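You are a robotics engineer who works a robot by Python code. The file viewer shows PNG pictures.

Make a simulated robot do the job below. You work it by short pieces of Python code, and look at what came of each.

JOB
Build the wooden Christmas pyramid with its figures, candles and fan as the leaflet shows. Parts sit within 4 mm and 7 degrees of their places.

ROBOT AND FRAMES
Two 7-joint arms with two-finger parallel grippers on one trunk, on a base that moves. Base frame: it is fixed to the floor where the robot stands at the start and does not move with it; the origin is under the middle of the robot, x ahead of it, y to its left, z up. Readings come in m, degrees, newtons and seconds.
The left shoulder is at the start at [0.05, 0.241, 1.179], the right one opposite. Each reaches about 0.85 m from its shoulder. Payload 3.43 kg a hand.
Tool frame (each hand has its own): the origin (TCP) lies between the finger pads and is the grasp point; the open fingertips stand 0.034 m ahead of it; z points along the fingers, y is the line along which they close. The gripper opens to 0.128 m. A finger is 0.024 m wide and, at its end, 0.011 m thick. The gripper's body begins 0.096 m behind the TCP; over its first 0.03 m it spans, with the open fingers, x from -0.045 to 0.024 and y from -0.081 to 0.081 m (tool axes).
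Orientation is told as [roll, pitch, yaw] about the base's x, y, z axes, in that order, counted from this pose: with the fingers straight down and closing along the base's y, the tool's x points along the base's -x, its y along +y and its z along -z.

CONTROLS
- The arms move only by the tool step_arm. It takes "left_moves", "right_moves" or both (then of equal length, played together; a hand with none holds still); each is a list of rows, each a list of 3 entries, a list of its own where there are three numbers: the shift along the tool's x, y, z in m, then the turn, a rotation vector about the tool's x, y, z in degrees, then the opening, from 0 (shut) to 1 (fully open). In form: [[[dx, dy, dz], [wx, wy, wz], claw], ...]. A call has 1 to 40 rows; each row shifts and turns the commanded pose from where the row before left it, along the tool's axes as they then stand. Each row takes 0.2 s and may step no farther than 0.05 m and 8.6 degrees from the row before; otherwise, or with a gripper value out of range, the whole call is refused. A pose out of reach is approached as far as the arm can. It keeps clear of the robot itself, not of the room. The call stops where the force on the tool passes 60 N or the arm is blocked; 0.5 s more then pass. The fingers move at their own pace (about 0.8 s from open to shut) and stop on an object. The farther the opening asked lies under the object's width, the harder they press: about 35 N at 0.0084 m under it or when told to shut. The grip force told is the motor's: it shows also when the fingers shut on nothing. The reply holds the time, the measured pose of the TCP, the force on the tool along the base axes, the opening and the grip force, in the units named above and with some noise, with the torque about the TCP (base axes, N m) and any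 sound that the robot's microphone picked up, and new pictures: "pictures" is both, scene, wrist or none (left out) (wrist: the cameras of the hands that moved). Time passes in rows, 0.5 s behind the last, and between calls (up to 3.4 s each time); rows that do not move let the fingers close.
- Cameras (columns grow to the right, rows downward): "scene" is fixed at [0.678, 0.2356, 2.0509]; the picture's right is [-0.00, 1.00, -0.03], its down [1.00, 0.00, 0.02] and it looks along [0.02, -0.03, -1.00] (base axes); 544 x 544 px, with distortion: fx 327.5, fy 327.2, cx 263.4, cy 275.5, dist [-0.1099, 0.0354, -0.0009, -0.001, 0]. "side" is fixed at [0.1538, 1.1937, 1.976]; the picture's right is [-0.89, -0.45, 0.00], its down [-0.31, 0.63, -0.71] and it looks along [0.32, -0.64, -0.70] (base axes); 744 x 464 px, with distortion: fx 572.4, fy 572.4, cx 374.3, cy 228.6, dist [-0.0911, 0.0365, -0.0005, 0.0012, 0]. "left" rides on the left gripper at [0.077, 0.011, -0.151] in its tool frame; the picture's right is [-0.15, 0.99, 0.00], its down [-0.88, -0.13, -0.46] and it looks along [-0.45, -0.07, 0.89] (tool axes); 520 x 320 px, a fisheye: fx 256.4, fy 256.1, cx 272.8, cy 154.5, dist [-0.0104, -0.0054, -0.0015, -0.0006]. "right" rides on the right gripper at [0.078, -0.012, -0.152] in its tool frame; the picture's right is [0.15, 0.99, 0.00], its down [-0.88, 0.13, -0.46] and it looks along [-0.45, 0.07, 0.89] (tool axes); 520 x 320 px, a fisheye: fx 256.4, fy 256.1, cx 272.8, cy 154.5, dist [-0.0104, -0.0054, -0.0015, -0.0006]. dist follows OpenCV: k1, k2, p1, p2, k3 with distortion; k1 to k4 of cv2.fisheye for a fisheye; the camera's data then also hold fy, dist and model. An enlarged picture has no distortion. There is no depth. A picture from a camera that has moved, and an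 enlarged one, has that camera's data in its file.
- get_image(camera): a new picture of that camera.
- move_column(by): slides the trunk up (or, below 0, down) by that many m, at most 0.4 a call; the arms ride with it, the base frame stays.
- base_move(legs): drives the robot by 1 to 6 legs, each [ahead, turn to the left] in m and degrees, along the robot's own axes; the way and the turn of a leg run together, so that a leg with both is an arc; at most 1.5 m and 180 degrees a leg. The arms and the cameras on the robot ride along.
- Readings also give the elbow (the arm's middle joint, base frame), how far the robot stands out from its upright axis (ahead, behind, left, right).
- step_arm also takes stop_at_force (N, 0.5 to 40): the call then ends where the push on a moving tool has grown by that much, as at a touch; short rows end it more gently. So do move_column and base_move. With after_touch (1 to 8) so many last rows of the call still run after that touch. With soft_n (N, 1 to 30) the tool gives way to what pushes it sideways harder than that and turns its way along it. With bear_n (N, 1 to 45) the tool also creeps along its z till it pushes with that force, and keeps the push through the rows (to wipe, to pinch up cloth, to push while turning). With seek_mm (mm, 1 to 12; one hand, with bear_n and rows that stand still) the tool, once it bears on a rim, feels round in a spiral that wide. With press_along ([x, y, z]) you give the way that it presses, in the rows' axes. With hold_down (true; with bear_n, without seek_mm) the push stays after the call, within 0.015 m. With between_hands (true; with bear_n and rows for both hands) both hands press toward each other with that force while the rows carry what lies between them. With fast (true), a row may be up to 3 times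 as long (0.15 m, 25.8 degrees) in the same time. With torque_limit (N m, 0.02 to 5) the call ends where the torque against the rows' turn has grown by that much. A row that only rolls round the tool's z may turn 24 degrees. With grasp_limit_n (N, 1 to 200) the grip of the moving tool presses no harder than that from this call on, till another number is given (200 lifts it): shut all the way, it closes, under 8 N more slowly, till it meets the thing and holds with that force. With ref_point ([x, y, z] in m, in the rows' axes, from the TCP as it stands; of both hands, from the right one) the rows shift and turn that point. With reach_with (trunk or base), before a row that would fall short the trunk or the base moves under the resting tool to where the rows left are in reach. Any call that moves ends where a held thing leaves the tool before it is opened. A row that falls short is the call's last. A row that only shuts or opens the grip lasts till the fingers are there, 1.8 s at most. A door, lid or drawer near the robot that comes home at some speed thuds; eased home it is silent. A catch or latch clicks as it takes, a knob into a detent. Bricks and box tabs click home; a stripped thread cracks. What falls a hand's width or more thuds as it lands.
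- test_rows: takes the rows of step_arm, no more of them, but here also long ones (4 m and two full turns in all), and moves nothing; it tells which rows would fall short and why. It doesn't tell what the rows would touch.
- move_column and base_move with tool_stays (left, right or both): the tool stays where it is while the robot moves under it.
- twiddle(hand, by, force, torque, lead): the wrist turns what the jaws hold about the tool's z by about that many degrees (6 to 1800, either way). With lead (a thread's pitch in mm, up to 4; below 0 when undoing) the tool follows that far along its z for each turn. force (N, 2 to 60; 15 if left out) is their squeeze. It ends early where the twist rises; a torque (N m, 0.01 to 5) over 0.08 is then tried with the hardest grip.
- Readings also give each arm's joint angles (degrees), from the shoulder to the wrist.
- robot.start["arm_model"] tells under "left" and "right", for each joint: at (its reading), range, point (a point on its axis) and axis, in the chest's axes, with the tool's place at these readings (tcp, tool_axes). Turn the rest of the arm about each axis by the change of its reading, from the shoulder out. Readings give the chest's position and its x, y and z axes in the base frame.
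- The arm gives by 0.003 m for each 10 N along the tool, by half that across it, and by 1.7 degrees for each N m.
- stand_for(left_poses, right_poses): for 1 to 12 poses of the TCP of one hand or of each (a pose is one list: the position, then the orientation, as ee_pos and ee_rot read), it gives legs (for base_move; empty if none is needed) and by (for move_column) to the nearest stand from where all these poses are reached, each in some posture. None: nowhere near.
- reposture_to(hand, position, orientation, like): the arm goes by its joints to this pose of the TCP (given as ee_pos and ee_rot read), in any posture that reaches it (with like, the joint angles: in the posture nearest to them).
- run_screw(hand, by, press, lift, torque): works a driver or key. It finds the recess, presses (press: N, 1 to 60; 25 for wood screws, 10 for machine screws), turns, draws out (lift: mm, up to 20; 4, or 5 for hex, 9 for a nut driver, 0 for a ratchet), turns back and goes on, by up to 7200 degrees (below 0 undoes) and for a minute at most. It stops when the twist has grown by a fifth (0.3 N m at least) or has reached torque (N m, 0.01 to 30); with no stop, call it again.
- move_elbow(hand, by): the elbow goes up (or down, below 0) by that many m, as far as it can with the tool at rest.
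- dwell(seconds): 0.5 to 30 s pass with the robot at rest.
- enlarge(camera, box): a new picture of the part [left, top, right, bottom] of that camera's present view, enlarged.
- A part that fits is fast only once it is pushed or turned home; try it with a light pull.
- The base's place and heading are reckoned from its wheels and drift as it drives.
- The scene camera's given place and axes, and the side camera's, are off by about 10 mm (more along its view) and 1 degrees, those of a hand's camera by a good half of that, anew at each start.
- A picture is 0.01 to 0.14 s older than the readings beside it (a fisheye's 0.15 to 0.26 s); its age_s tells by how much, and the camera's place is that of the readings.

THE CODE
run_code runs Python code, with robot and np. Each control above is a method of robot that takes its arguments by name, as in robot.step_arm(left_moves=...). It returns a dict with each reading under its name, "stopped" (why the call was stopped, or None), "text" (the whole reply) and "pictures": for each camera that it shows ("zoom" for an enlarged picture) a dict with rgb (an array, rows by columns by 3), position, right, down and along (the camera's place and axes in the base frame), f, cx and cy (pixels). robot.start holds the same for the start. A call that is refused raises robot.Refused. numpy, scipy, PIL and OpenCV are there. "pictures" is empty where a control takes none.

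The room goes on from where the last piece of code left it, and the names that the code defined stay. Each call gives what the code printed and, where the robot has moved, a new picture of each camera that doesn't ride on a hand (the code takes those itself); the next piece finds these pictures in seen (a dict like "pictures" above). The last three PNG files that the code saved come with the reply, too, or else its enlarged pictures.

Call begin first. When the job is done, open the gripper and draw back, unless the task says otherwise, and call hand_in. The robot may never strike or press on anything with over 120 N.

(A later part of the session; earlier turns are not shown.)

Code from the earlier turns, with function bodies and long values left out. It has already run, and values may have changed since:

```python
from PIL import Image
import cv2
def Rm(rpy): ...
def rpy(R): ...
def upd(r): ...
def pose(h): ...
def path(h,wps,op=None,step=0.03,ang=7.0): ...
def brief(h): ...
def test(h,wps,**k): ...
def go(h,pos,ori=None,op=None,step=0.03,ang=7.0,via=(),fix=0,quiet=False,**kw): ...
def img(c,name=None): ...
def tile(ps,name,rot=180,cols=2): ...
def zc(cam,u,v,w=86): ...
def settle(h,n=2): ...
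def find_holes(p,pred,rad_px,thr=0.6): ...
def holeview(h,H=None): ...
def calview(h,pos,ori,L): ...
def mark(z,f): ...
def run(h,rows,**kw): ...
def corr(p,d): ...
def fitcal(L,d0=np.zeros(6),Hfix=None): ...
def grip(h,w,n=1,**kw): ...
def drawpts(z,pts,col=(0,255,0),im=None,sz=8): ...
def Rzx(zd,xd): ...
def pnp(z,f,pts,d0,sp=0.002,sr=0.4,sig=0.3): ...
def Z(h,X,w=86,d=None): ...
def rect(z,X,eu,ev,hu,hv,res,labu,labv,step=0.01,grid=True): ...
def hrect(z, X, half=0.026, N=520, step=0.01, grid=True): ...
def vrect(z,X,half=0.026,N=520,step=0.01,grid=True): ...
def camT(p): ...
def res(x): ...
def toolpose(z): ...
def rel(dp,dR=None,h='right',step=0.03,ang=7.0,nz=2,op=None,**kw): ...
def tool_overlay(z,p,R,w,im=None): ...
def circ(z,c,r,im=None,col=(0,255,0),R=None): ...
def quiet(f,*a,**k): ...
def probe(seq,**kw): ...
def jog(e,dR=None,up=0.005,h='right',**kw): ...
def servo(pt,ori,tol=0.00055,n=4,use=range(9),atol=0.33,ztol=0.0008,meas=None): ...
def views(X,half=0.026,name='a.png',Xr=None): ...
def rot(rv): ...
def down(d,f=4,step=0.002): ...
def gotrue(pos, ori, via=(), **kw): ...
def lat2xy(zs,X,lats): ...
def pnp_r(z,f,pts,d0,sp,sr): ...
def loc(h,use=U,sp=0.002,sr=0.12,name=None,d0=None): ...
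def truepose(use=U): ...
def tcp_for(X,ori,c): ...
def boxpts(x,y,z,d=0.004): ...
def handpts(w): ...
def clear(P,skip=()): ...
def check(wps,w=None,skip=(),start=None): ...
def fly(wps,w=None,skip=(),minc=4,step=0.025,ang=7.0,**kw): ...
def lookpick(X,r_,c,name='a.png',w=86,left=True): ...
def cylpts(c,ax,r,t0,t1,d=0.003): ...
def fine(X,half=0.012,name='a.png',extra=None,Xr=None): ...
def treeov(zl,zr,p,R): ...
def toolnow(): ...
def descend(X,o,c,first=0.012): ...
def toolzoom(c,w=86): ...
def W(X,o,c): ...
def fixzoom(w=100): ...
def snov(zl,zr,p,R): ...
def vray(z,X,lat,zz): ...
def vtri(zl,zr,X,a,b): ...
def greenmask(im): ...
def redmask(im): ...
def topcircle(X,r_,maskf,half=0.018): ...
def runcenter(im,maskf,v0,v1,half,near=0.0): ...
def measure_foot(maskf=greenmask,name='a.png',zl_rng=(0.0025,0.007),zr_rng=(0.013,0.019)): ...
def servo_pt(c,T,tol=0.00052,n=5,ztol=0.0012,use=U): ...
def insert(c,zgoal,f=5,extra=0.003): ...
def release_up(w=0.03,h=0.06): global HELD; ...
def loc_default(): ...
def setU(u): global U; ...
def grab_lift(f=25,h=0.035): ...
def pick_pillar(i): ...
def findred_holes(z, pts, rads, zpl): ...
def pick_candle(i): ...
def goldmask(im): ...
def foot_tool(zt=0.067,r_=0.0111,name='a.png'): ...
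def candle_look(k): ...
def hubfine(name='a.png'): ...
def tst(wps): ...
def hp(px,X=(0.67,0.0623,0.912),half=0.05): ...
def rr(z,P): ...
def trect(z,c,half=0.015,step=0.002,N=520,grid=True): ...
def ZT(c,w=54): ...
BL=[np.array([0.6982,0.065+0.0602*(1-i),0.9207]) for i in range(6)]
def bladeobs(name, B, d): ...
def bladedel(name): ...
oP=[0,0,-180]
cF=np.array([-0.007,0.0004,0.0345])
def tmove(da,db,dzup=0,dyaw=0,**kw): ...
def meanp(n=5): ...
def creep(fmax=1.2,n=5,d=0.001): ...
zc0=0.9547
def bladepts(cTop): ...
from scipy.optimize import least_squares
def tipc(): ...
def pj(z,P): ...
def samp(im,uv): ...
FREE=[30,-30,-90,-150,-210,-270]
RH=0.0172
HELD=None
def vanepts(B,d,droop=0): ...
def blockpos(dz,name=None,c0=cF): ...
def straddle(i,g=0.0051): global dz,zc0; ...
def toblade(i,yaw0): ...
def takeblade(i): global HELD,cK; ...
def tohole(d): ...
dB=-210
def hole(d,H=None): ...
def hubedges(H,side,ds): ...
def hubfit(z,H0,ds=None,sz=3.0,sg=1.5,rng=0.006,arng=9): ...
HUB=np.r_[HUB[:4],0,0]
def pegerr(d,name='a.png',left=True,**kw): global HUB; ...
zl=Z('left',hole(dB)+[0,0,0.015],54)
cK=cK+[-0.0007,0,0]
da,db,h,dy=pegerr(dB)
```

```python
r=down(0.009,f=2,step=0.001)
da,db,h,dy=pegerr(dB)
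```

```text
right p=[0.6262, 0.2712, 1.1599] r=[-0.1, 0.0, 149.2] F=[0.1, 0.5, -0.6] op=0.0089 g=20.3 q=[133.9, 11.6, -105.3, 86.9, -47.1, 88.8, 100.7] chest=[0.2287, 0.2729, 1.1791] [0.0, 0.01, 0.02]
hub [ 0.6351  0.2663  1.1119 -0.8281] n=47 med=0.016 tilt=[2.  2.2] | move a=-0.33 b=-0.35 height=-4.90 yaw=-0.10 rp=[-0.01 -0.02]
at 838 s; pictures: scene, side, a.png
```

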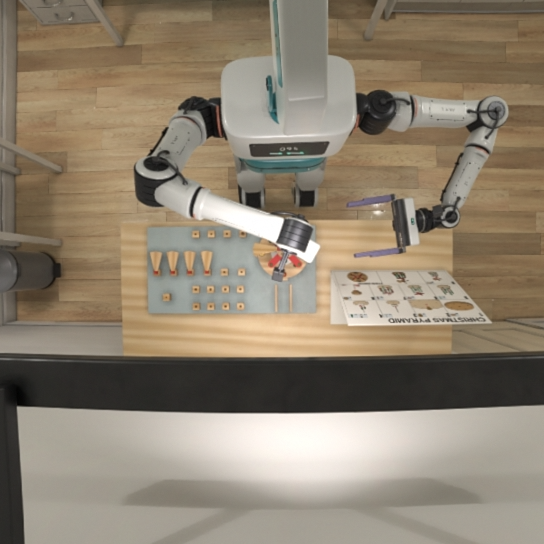

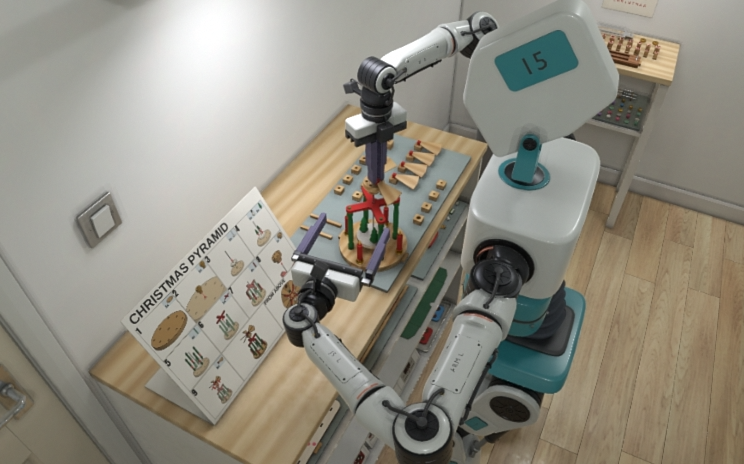

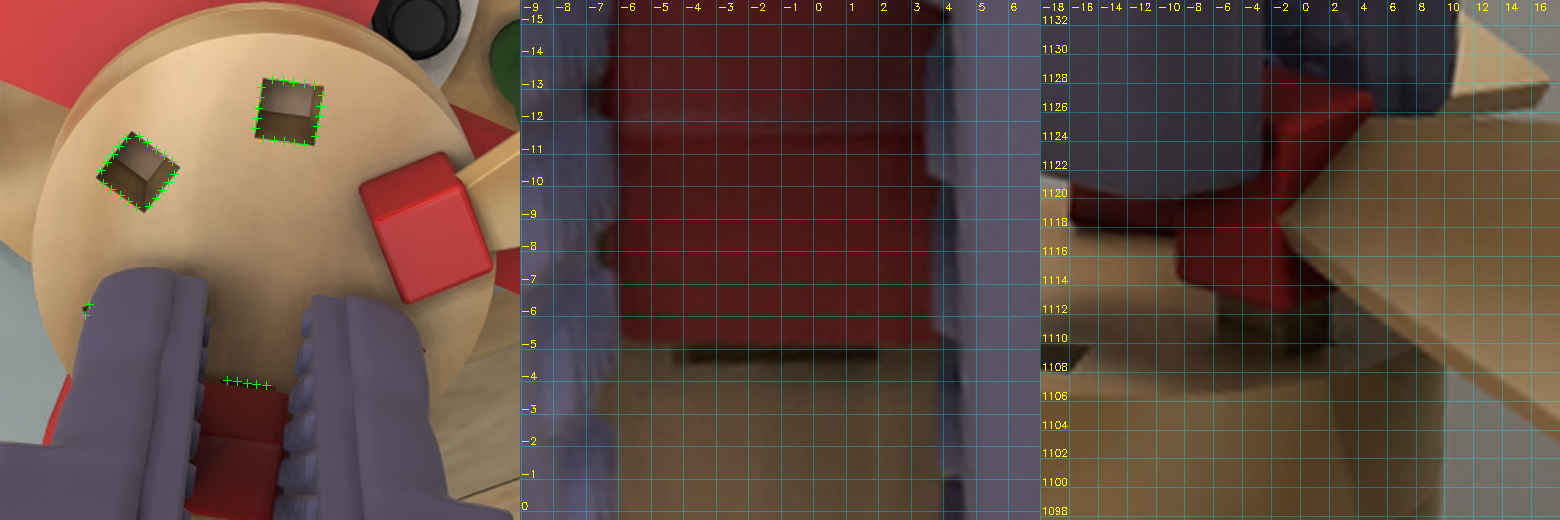

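```python
def letgo(d,name='a.png'):
    global HELD
    grip('right',0.0135,1);settle('right',3);HELD=None
    rel([0,0,0.012],step=0.003,nz=3);print(brief('right'))
    zl=Z('left',hole(d),54);zr=Z('right',hole(d),100)
    return [vrect(zl,hole(d)+[0,0,0.004],0.02,step=0.002),zr]
def presshome(d):
    grip('right',0.0,2);tmove(-3,0)
    r=down(0.02,f=3,step=0.001)
    rel([0,0,0.02],step=0.003,nz=3);grip('right',0.018,2)
    zl=Z('left',hole(d),54);zr=Z('right',hole(d),100)
    bladeobs('F%d'%d,hole(d)+[0,0,0.013],d)
    if d in FREE: FREE.remove(d)
    return [vrect(zl,hole(d)+[0,0,0.004],0.02,step=0.002),zr]
r=down(0.002,f=2,step=0.001)
i1=letgo(dB);tile(i1,'a.png')
```

```text
right p=[0.6246, 0.2706, 1.1584] r=[-0.1, 0.0, 149.2] F=[-0.3, 0.0, 0.6] op=0.0089 g=19.6 q=[133.8, 11.6, -105.4, 87.2, -47.2, 88.6, 100.8] chest=[0.2286, 0.2729, 1.1791] [0.05, -0.02, -0.04]
right p=[0.6269, 0.2719, 1.1701] r=[-0.1, 0.0, 149.2] F=[-0.2, -0.6, 0.2] op=0.0131 g=0.0 q=[135.3, 11.1, -105.9, 85.6, -45.6, 89.5, 99.6] chest=[0.2286, 0.2729, 1.1795]
at 843 s; pictures: scene, side, a.png
```

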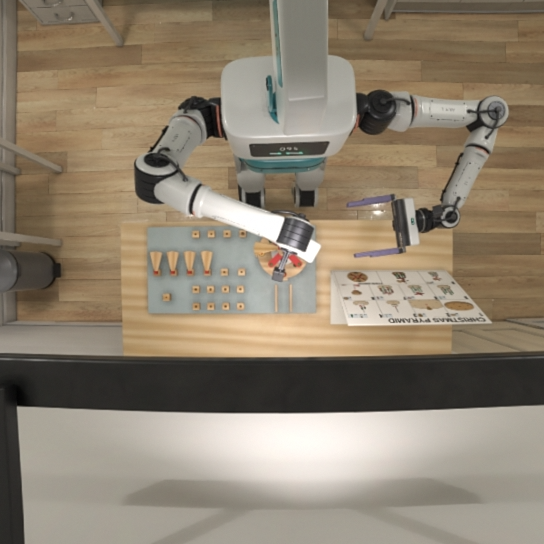

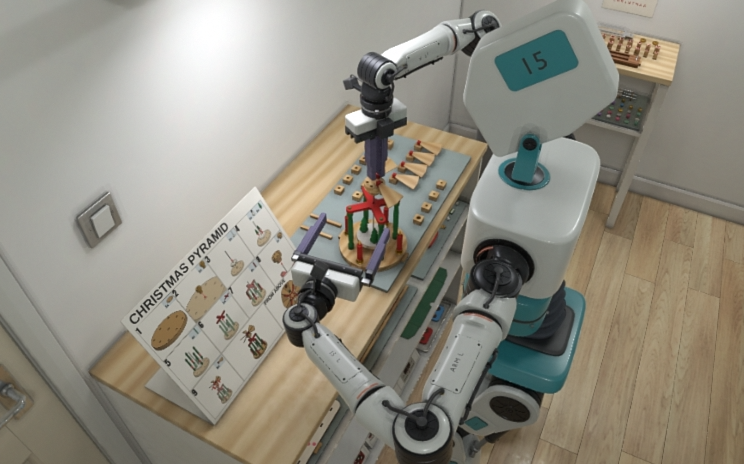

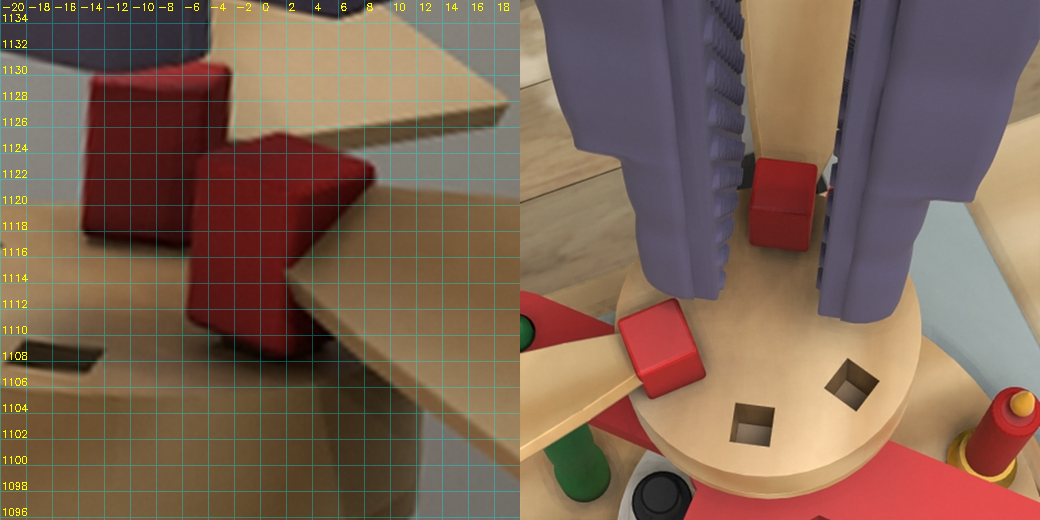

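```python
i2=presshome(dB);tile(i2,'b.png')
toblade(2,dB)
straddle(2)
```

```text
>> stopped in row 13 (right hand): the force on the tool changed by as much as was asked; the commanded pose now lies on the row's line, as far along as the tool got
STOPPED stopped in row 13 (right hand): the force on the tool changed by as much as was asked; the commanded pose now lies on the row's line, as far along as the tool got
right p=[0.6231, 0.2735, 1.1593] r=[-0.1, 0.0, 149.2] F=[-0.2, -0.2, 0.3] op=0.0 g=19.8 q=[134.8, 11.2, -106.2, 87.4, -46.1, 87.9, 100.7] chest=[0.2286, 0.2729, 1.1795] [-0.03, -0.01, 0.01]
clear [(np.float64(18.6), 'F-90'), (np.float64(24.7), 'F-90v3'), (np.float64(51.5), 'F-90v3'), (np.float64(30.1), 'B2'), (np.float64(8.4), 'B2')]
right p=[0.7045, 0.0055, 0.9644] r=[0.2, -0.1, 179.9] F=[-0.4, 0.5, 0.4] op=0.0181 g=0.1 q=[113.3, 50.7, -117.3, 100.2, -77.2, 79.2, 46.0] chest=[0.23, 0.2728, 1.1804]
block a=-5.23 b=-2.02 width=10.04 len=14.77 yaw=[ 0.2 -0.  -0.3]
   >> stopped in row 12 (right hand): the force on the tool changed by as much as was asked; the commanded pose now lies on the row's line, as far along as the tool got
STOPPED stopped in row 12 (right hand): the force on the tool changed by as much as was asked; the commanded pose now lies on the row's line, as far along as the tool got
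right p=[0.7065, 0.0046, 0.955] r=[0.2, -0.1, 179.9] F=[-0.8, 0.3, -0.3] op=0.0 g=0.1 q=[112.0, 50.5, -117.5, 99.6, -78.0, 78.2, 45.8] chest=[0.23, 0.2728, 1.1804] [0.01, 0.04, 0.0]
dz 0.0024000000000000687
block a=-7.31 b=-1.21 width=10.04 len=15.12 yaw=[ 0.7  0.  -0.1]
dz -0.0035999999999999366 right p=[0.7067, 0.004, 0.9514] r=[0.2, -0.1, 179.9] F=[-0.2, 0.4, 0.6] op=0.018 g=0.1 q=[111.5, 50.5, -117.5, 99.7, -78.4, 77.7, 45.9] chest=[0.23, 0.2728, 1.1804]
block a=-8.92 b=-1.21 width=10.04 len=15.46 yaw=[0.9 0.  0. ]
at 867 s; pictures: scene, side, b.png, a.png
```

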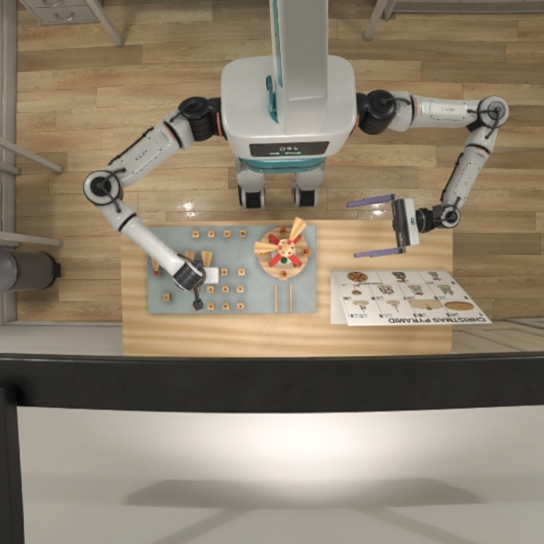

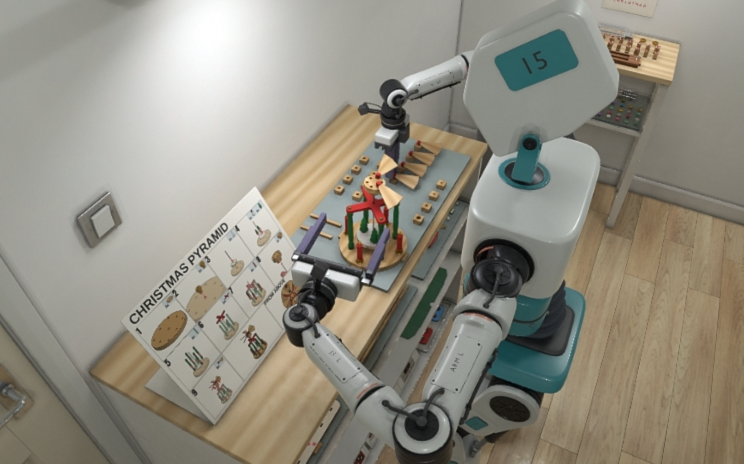

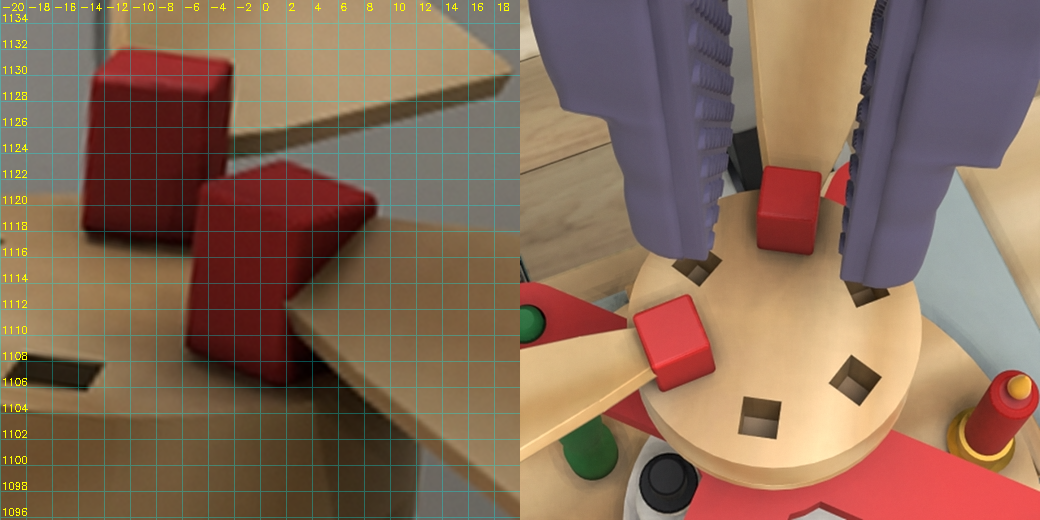

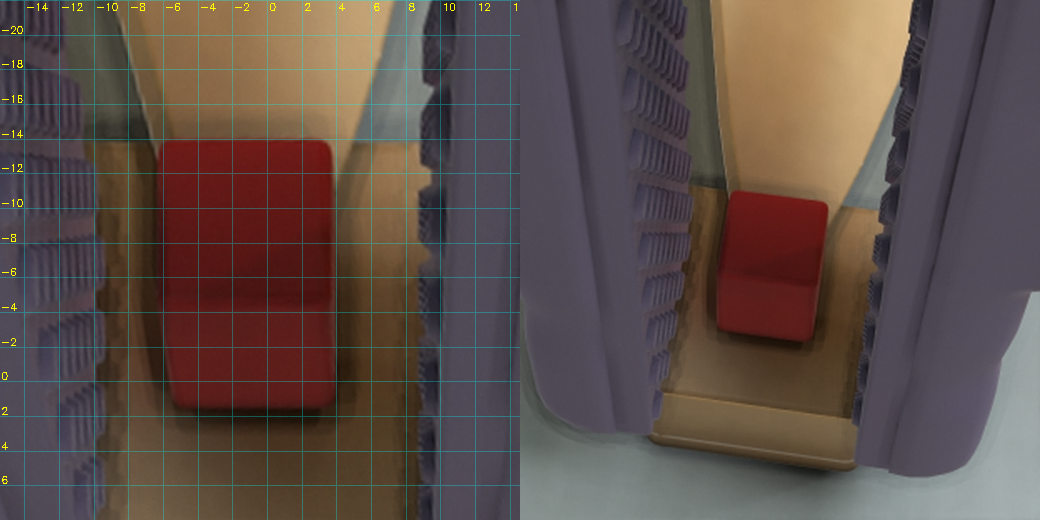

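```python
dz=-0.0054
tmove(-0.9,-0.6)
a,b,z=blockpos(dz)
LP=0.023
z=takeblade(2)
cK=cK+[-0.0003,0,0]
dB=30
HUB[:2]=[0.6335,0.2705];HUB[4:]=[0.04,0.0]
p,_=pose('right');o=[0,0,dB+HUB[3]]
fly([([0.715,0.04,1.06],oP),([0.715,0.06,1.205],oP),([0.69,0.14,1.205],[0,0,-75]),W(hole(dB)+[0,0,0.04],o,tipc()),W(hole(dB)+[0,0,0.014],o,tipc())],step=0.015,ang=5)
da,db,h,dy=pegerr(dB,sg=3)
```

```text
block a=-7.48 b=-0.26 width=9.98 len=15.35 yaw=[ 0.4 -0.   0. ]
right p=[0.7061, 0.0035, 0.9502] r=[0.2, -0.1, 179.9] F=[0.7, -0.8, -0.3] op=0.0087 g=21.0 q=[111.4, 50.7, -117.6, 99.9, -78.5, 77.7, 45.9] chest=[0.23, 0.2728, 1.1804]
block a=-7.48 b=-0.66 width=8.71 len=15.40 yaw=[-0.8  0.2  0.7]
block a=-7.42 b=-0.65 width=8.51 len=15.23 yaw=[ 0.8  0.  -0.5]
clear [(np.float64(41.0), 'B3v3'), (np.float64(74.8), 'F-90v3'), (np.float64(56.5), 'F-90v3'), (np.float64(27.6), 'F-90v3'), (np.float64(12.0), 'hubon')]
right p=[0.6416, 0.2752, 1.1794] r=[-0.1, -0.1, 29.0] F=[-0.4, 0.9, 0.0] op=0.0087 g=20.4 q=[122.6, 10.9, -89.3, 80.3, -59.3, 101.5, -135.1] chest=[0.23, 0.2728, 1.1804]
hub [ 0.6316  0.2705  1.1109 -0.473 ] n=70 med=0.019 tilt=[ 3.3 -0.1] | move a=2.86 b=0.31 height=15.13 yaw=0.55 rp=[-0.   -0.18]
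at 889 s; pictures: scene, side, a.png
```

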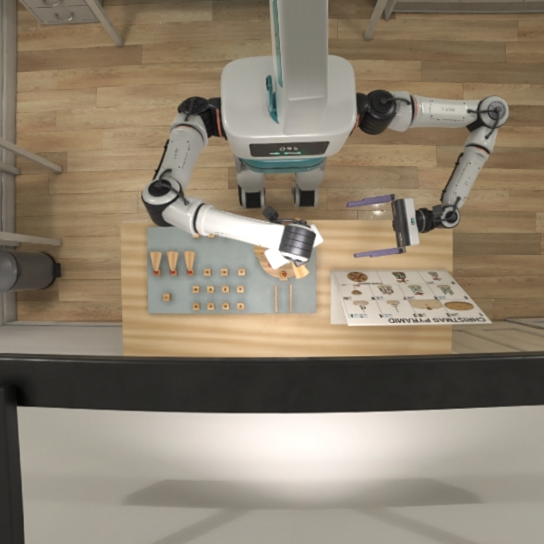

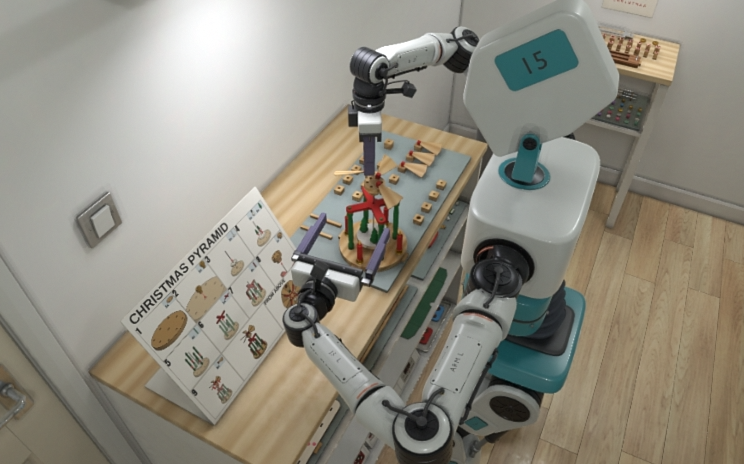

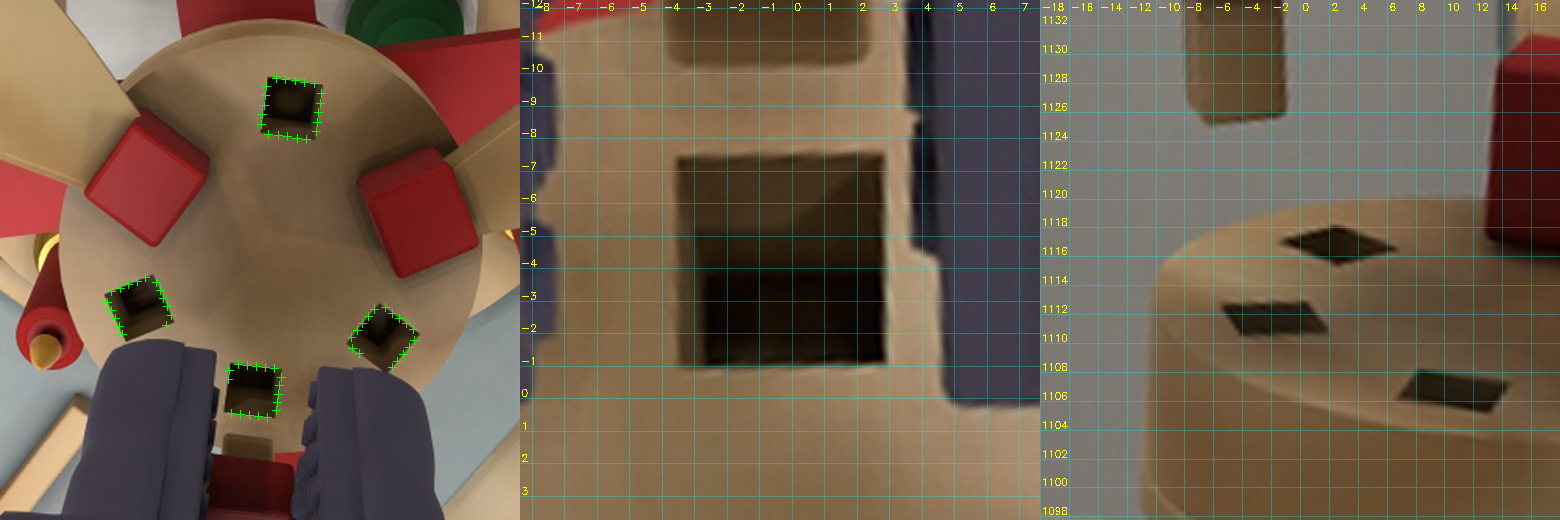

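```python
tmove(da,db,9-h,0.5)
da,db,h,dy=pegerr(dB,None)
tmove(da,db,2.7-h)
da,db,h,dy=pegerr(dB,sz=0.7,sg=0.3)
```

```text
hub [ 0.6305  0.2695  1.1115 -0.518 ] n=49 med=0.019 tilt=[ 3.4 -0.1] | move a=-0.22 b=0.17 height=8.68 yaw=-0.01 rp=[ 0.   -0.21]
hub [ 0.6311  0.2697  1.1123 -0.4991] n=39 med=0.019 tilt=[ 3.5 -0.2] | move a=0.13 b=-0.10 height=1.82 yaw=0.03 rp=[ 0.   -0.15]
at 891 s; pictures: scene, side, a.png
```

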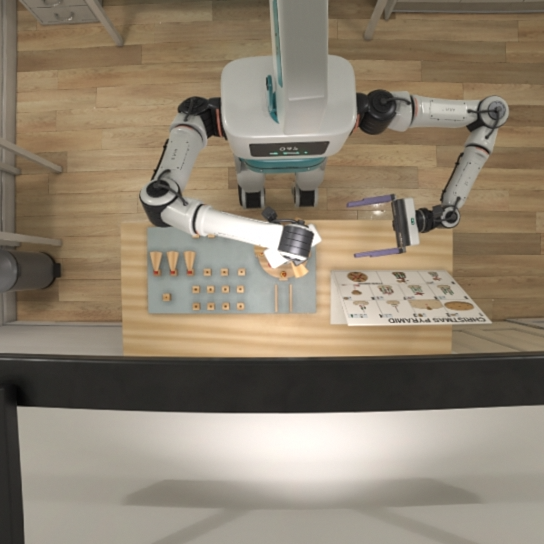

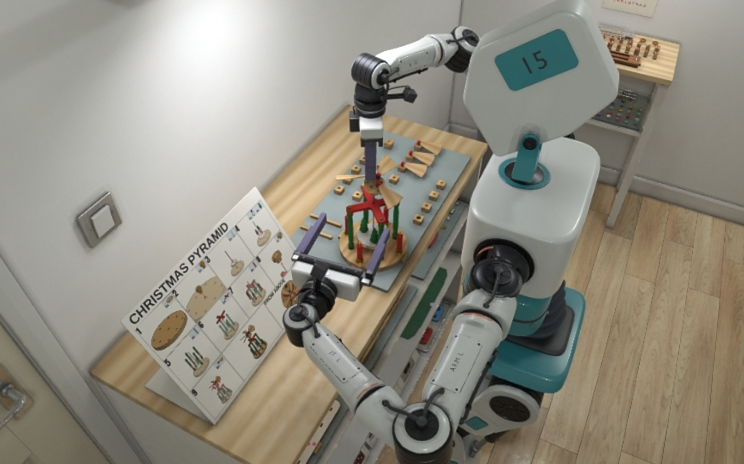

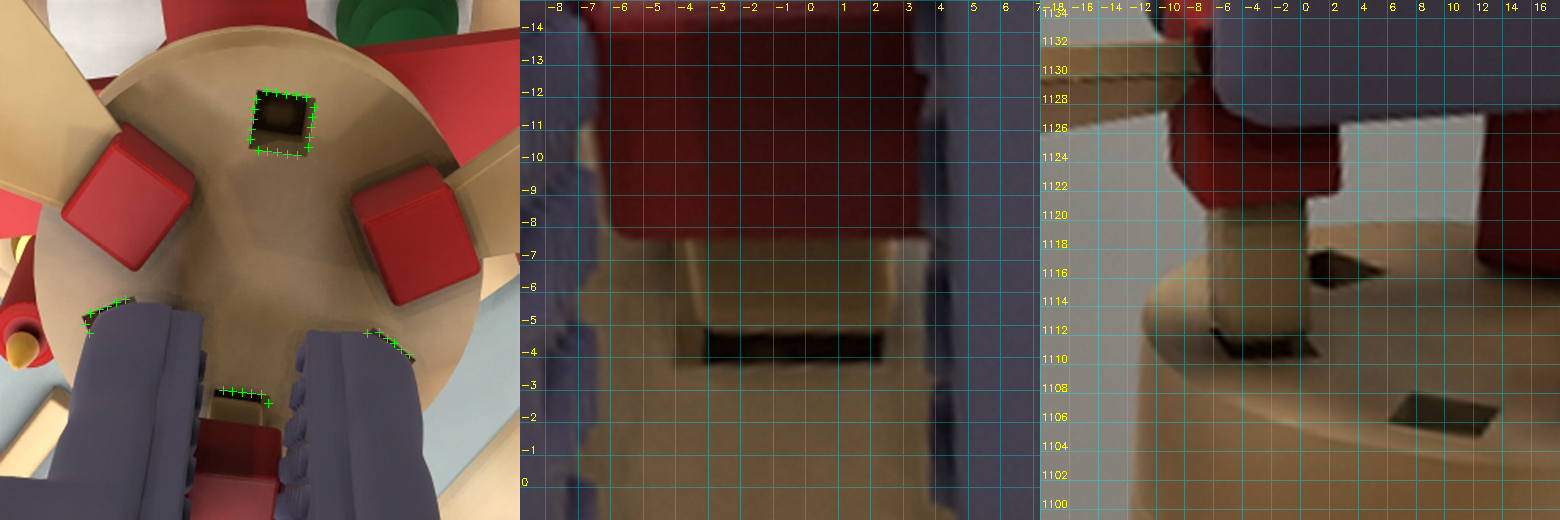

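```python
r=down(0.008,f=2,step=0.001)
da,db,h,dy=pegerr(dB,sz=0.7,sg=2)
```

```text
right p=[0.6395, 0.2739, 1.16] r=[-0.1, 0.0, 29.3] F=[-0.3, 0.0, 0.8] op=0.0087 g=20.4 q=[121.7, 12.1, -91.0, 84.1, -59.7, 98.4, -134.4] chest=[0.23, 0.2728, 1.1808] [-0.01, 0.0, -0.02]
hub [ 0.6314  0.2693  1.1114 -0.7821] n=28 med=0.020 tilt=[ 1.7 -4.3] | move a=-0.04 b=0.48 height=-3.86 yaw=-0.24 rp=[-0.13 -0.05]
at 894 s; pictures: scene, side, a.png
```

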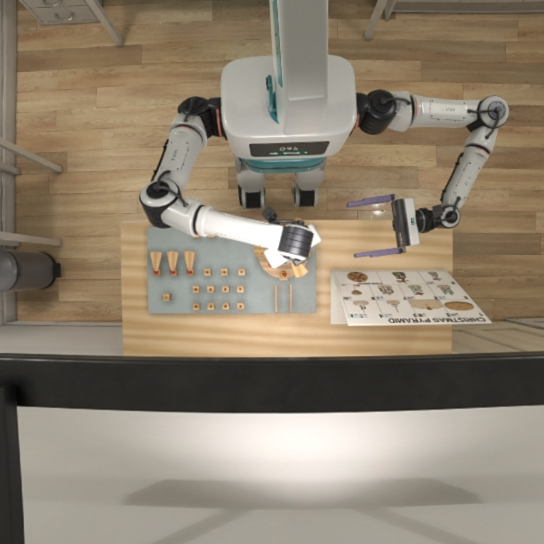

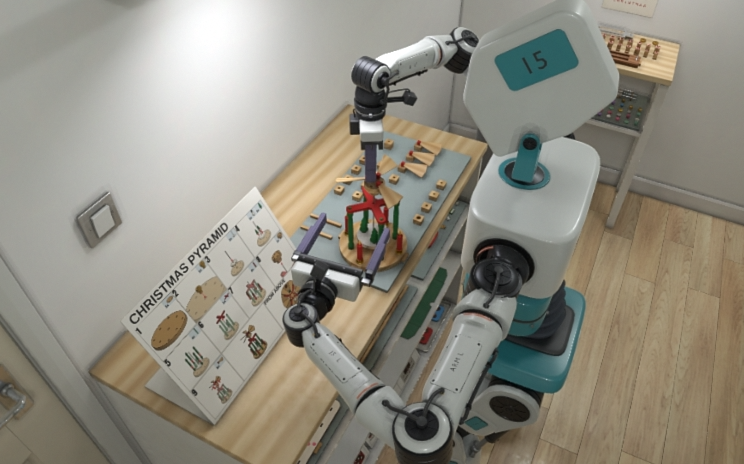

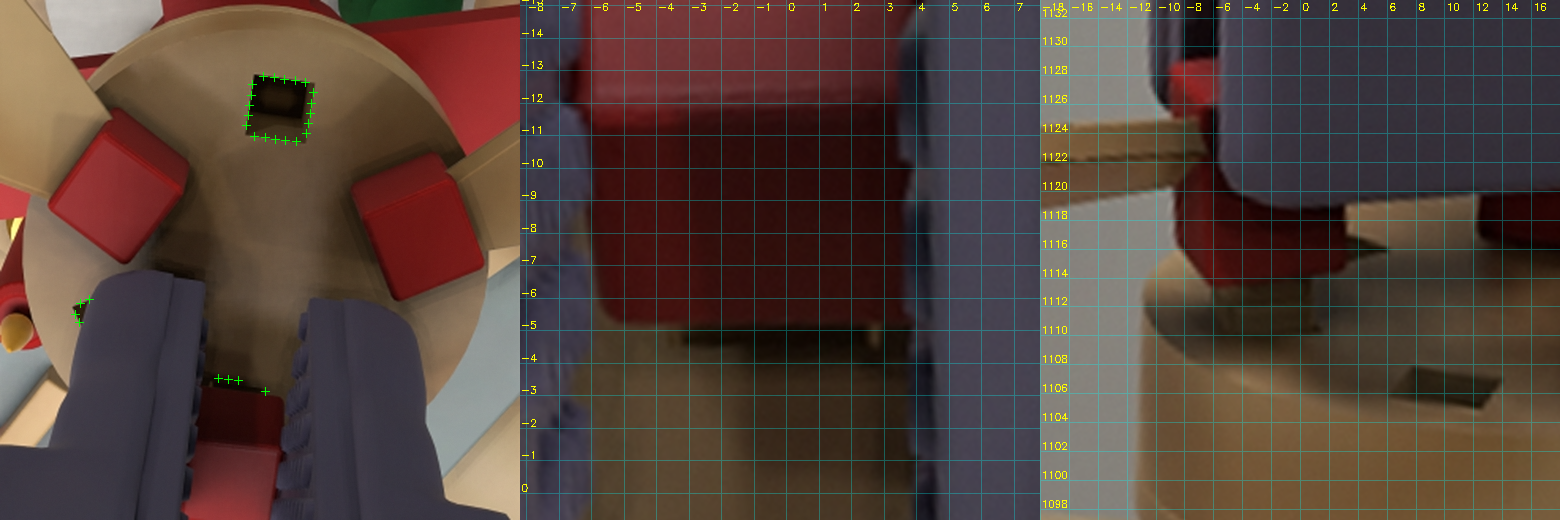

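```python
HUB[4:]=[0.02,0]
r=down(0.002,f=2,step=0.001)
i1=letgo(dB);i2=presshome(dB);tile(i1+i2,'a.png')
da,db,h,dy=pegerr(dB,None,sg=3)
```

```text
right p=[0.6396, 0.2739, 1.1563] r=[-0.1, 0.0, 29.3] F=[-0.4, 0.7, 0.8] op=0.0087 g=20.5 q=[121.5, 12.2, -91.1, 84.3, -59.9, 98.2, -134.3] chest=[0.23, 0.2728, 1.1808] [-0.01, -0.01, -0.02]
right p=[0.6396, 0.2719, 1.1683] r=[-0.1, -0.1, 29.3] F=[0.3, 0.5, -0.4] op=0.0129 g=0.0 q=[122.4, 12.0, -90.4, 83.0, -59.2, 99.7, -134.8] chest=[0.23, 0.2728, 1.1808]
   >> stopped in row 12 (right hand): the force on the tool changed by as much as was asked; the commanded pose now lies on the row's line, as far along as the tool got
STOPPED stopped in row 12 (right hand): the force on the tool changed by as much as was asked; the commanded pose now lies on the row's line, as far along as the tool got
right p=[0.6428, 0.2749, 1.159] r=[-0.1, -0.1, 29.3] F=[0.1, 0.0, 0.9] op=0.0 g=0.1 q=[121.3, 11.8, -90.8, 83.2, -60.2, 98.8, -134.8] chest=[0.2299, 0.2728, 1.1808] [0.02, -0.02, -0.04]
hub [ 0.6343  0.272   1.1117 -0.5066] n=44 med=0.017 tilt=[-1.7 -2.4] | move a=-0.46 b=-0.87 height=16.08 yaw=-0.01 rp=[-0.07 -0.07]
at 907 s; pictures: scene, side, a.png
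```

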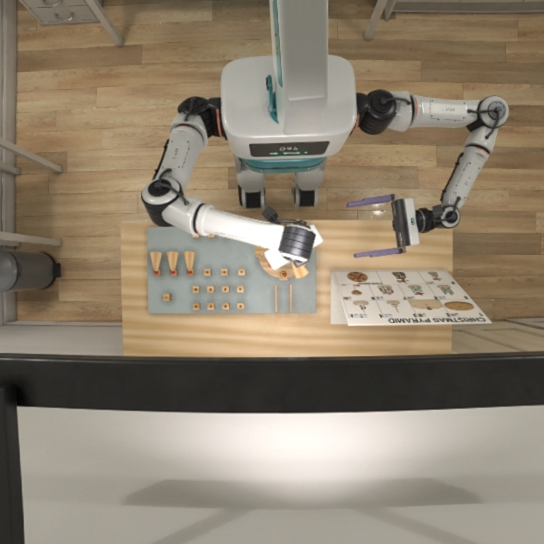

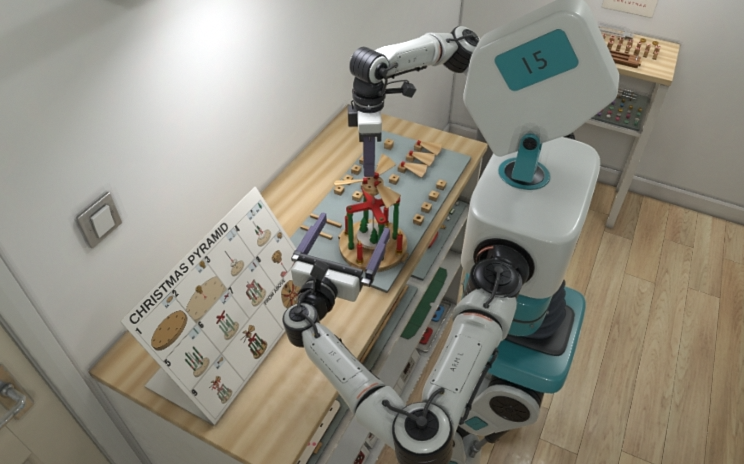

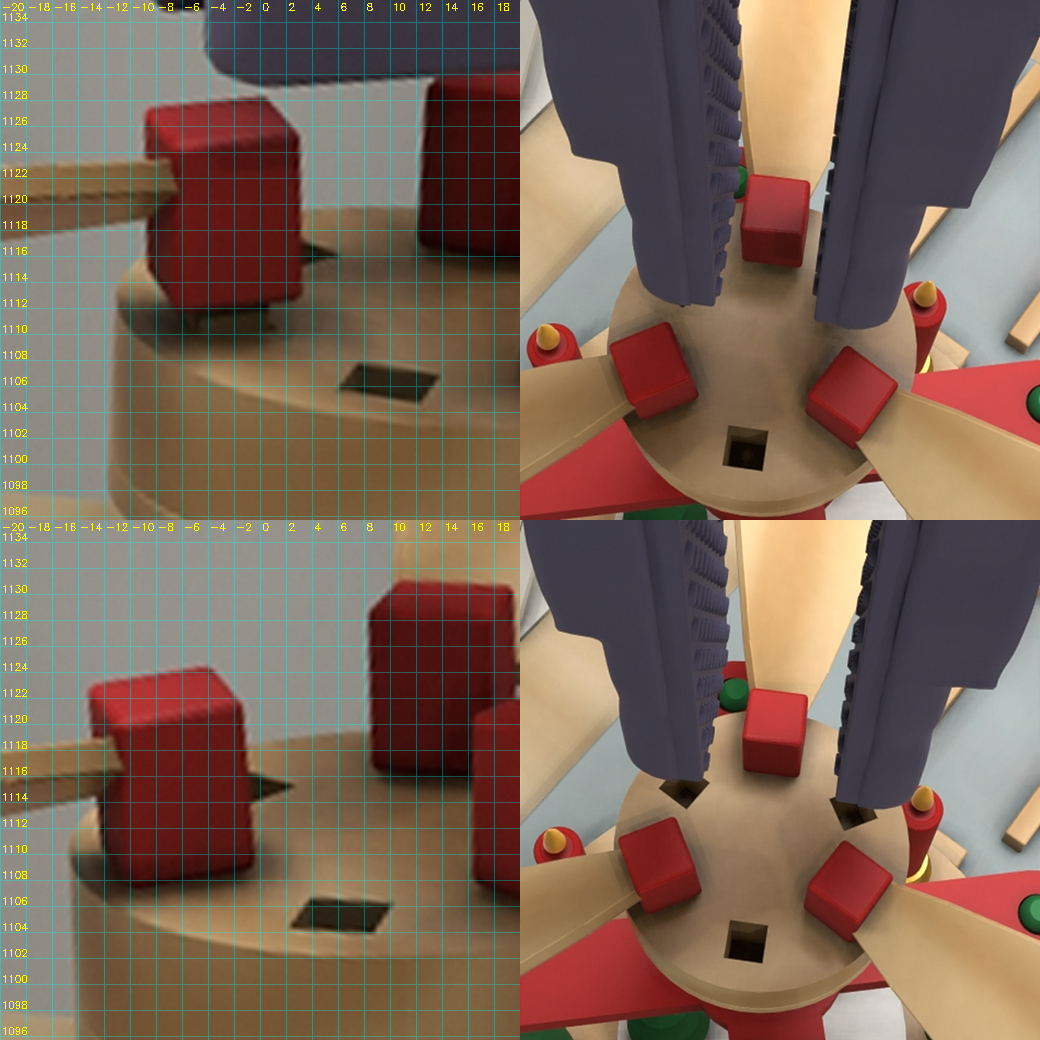

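```python
p,_=pose('right')
fly([([p[0],p[1],1.195],[0,0,29.3]),([0.68,0.10,1.195],[0,0,-60]),([0.705,-0.02,1.10],oP),W(BL[3]+[0,0,0.03],oP,cF),W(BL[3]+[0,0,0.008],oP,cF)],w=0.018)
straddle(3)
```

```text
clear [(np.float64(20.0), 'F-90'), (np.float64(29.7), 'F-90v3'), (np.float64(78.3), 'F-90v3'), (np.float64(30.1), 'B3'), (np.float64(8.4), 'B3')]
right p=[0.7062, -0.055, 0.9611] r=[-0.1, -0.1, -179.9] F=[-0.3, -0.1, 0.1] op=0.0182 g=0.1 q=[117.0, 56.7, -123.5, 97.5, -76.7, 78.0, 36.2] chest=[0.2289, 0.2728, 1.181]
block a=-10.31 b=-2.56 width=10.21 len=15.52 yaw=[ 0.6 -0.1 -0.2]
   >> stopped in row 9 (right hand): the force on the tool changed by as much as was asked; the commanded pose now lies on the row's line, as far along as the tool got
STOPPED stopped in row 9 (right hand): the force on the tool changed by as much as was asked; the commanded pose now lies on the row's line, as far along as the tool got
right p=[0.7021, -0.0564, 0.9549] r=[-0.1, -0.1, -179.9] F=[-0.2, 0.9, -0.2] op=0.0 g=0.1 q=[116.6, 57.5, -123.7, 98.4, -77.4, 77.5, 36.4] chest=[0.2289, 0.2728, 1.181] [-0.01, 0.01, 0.01]
dz 0.0029000000000000137
block a=-5.40 b=-1.15 width=10.04 len=15.12 yaw=[ 0.2  0.  -0.4]
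block a=-7.13 b=-0.14 width=9.98 len=15.23 yaw=[ 0.5 -0.2 -0. ]
dz -0.005599999999999938 right p=[0.7048, -0.0581, 0.9493] r=[-0.1, -0.1, -179.9] F=[0.2, 0.0, 0.1] op=0.0182 g=0.0 q=[115.7, 57.3, -123.7, 97.8, -77.7, 76.9, 36.0] chest=[0.2289, 0.2728, 1.181]
block a=-7.65 b=1.22 width=9.92 len=15.46 yaw=[ 0.4 -0.  -0. ]
at 926 s; pictures: scene, side, a.png
```

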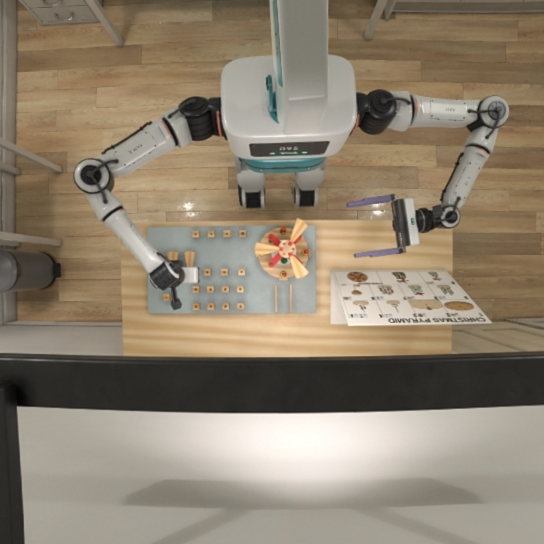

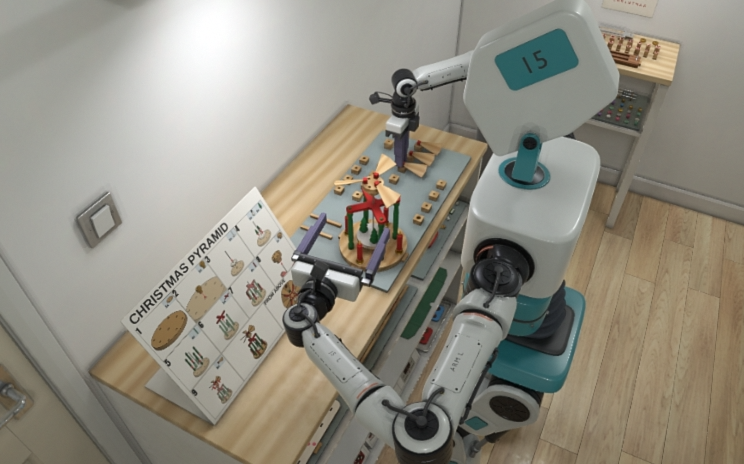

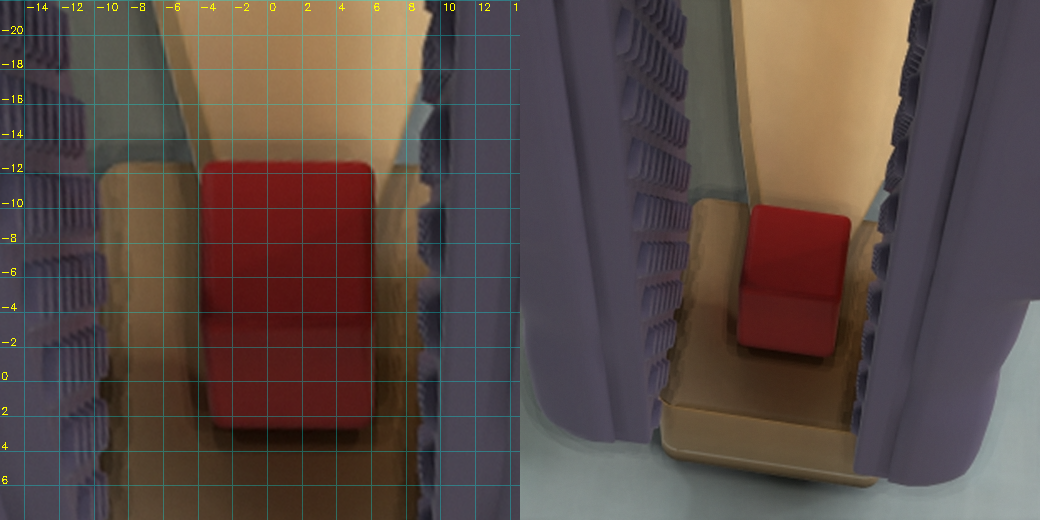

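```python
tmove(-0.4,1.8,1.0)
dz=pose('right')[0][2]-zc0;print(dz);dz=(dz-0.0044)/2
a,b,z=blockpos(dz)
assert abs(b+0.6)<1.0 and -8.2<a<-6
LP=0.0234
z=takeblade(3)
cK=cK+[-0.0005,0,0]
robot.dwell(seconds=3)
a,b,z=blockpos(dz,'a.png')
```

```text
-0.0035999999999999366
block a=-6.90 b=-0.86 width=9.92 len=15.40 yaw=[ 0.5 -0.5 -0.1]
right p=[0.704, -0.0557, 0.9513] r=[-0.1, -0.1, -179.9] F=[0.3, -0.1, -0.1] op=0.0089 g=20.0 q=[115.9, 57.3, -123.6, 98.2, -77.7, 77.0, 36.5] chest=[0.2289, 0.2728, 1.181]
block a=-6.85 b=-0.66 width=8.83 len=15.40 yaw=[-0.1 -0.3  0.1]
block a=-6.85 b=-0.63 width=8.65 len=15.17 yaw=[ 2.2 -0.6 -0.7]
block a=-6.85 b=-0.60 width=8.60 len=15.17 yaw=[ 2.2 -0.7 -0.8]
at 937 s; pictures: scene, side, a.png
```

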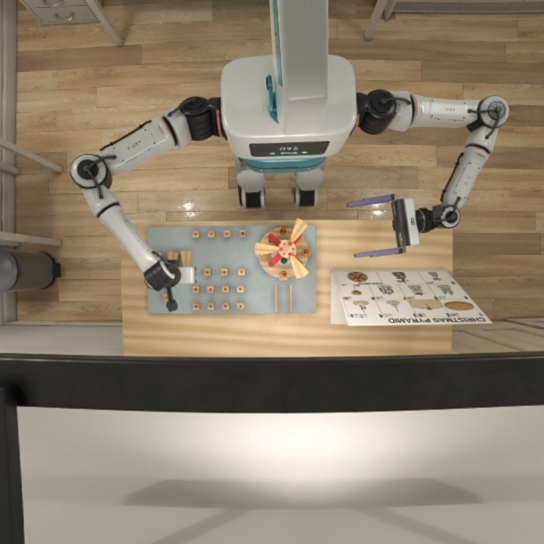

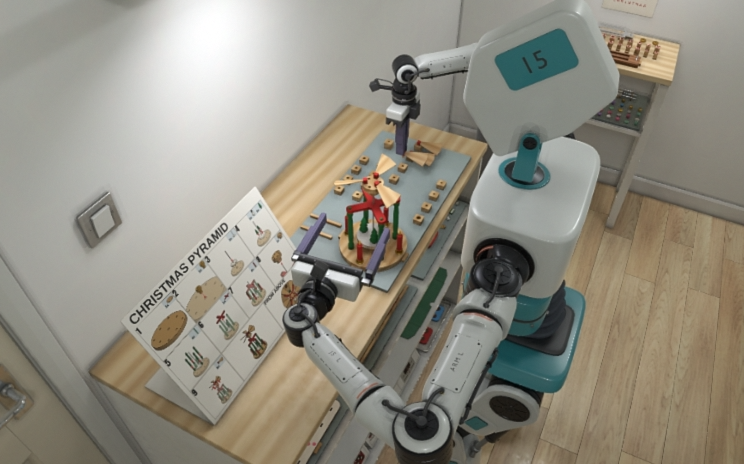

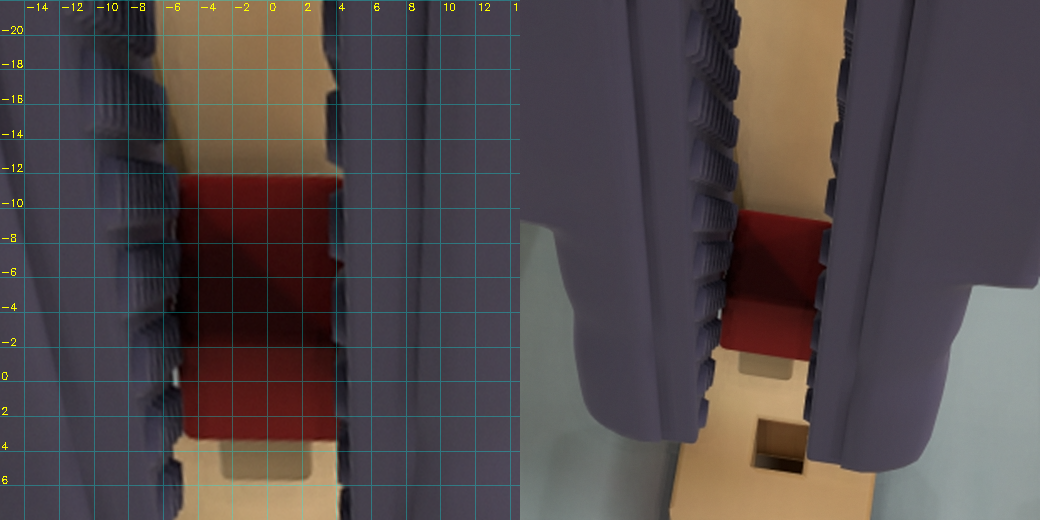

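```python
dB=-150
HUB[:2]+=[0.002,-0.001]
o=[0,0,dB+HUB[3]]
fly([([0.715,-0.02,1.06],oP),([0.715,0.04,1.205],oP),([0.68,0.18,1.21],[0,0,-165]),W(hole(dB)+[0,0,0.045],o,tipc()),W(hole(dB)+[0,0,0.016],o,tipc())],step=0.015,ang=5)
da,db,h,dy=pegerr(dB,sg=2)
```

```text
clear [(np.float64(40.3), 'B4v3'), (np.float64(115.0), 'mat'), (np.float64(32.5), 'F-90v3'), (np.float64(26.3), 'F-90v3'), (np.float64(5.0), 'F-210')]
right p=[0.6256, 0.2645, 1.1831] r=[0.0, 0.1, -150.4] F=[-0.6, -0.3, -0.3] op=0.0089 g=20.4 q=[131.2, 13.0, -98.9, 84.9, -50.3, 94.9, 42.0] chest=[0.2289, 0.2728, 1.1809]
hub [ 0.6337  0.2716  1.1117 -0.6338] n=55 med=0.016 tilt=[-1.8 -1.8] | move a=-0.14 b=1.15 height=16.54 yaw=-0.29 rp=[0.02 0.07]
at 946 s; pictures: scene, side, a.png
```

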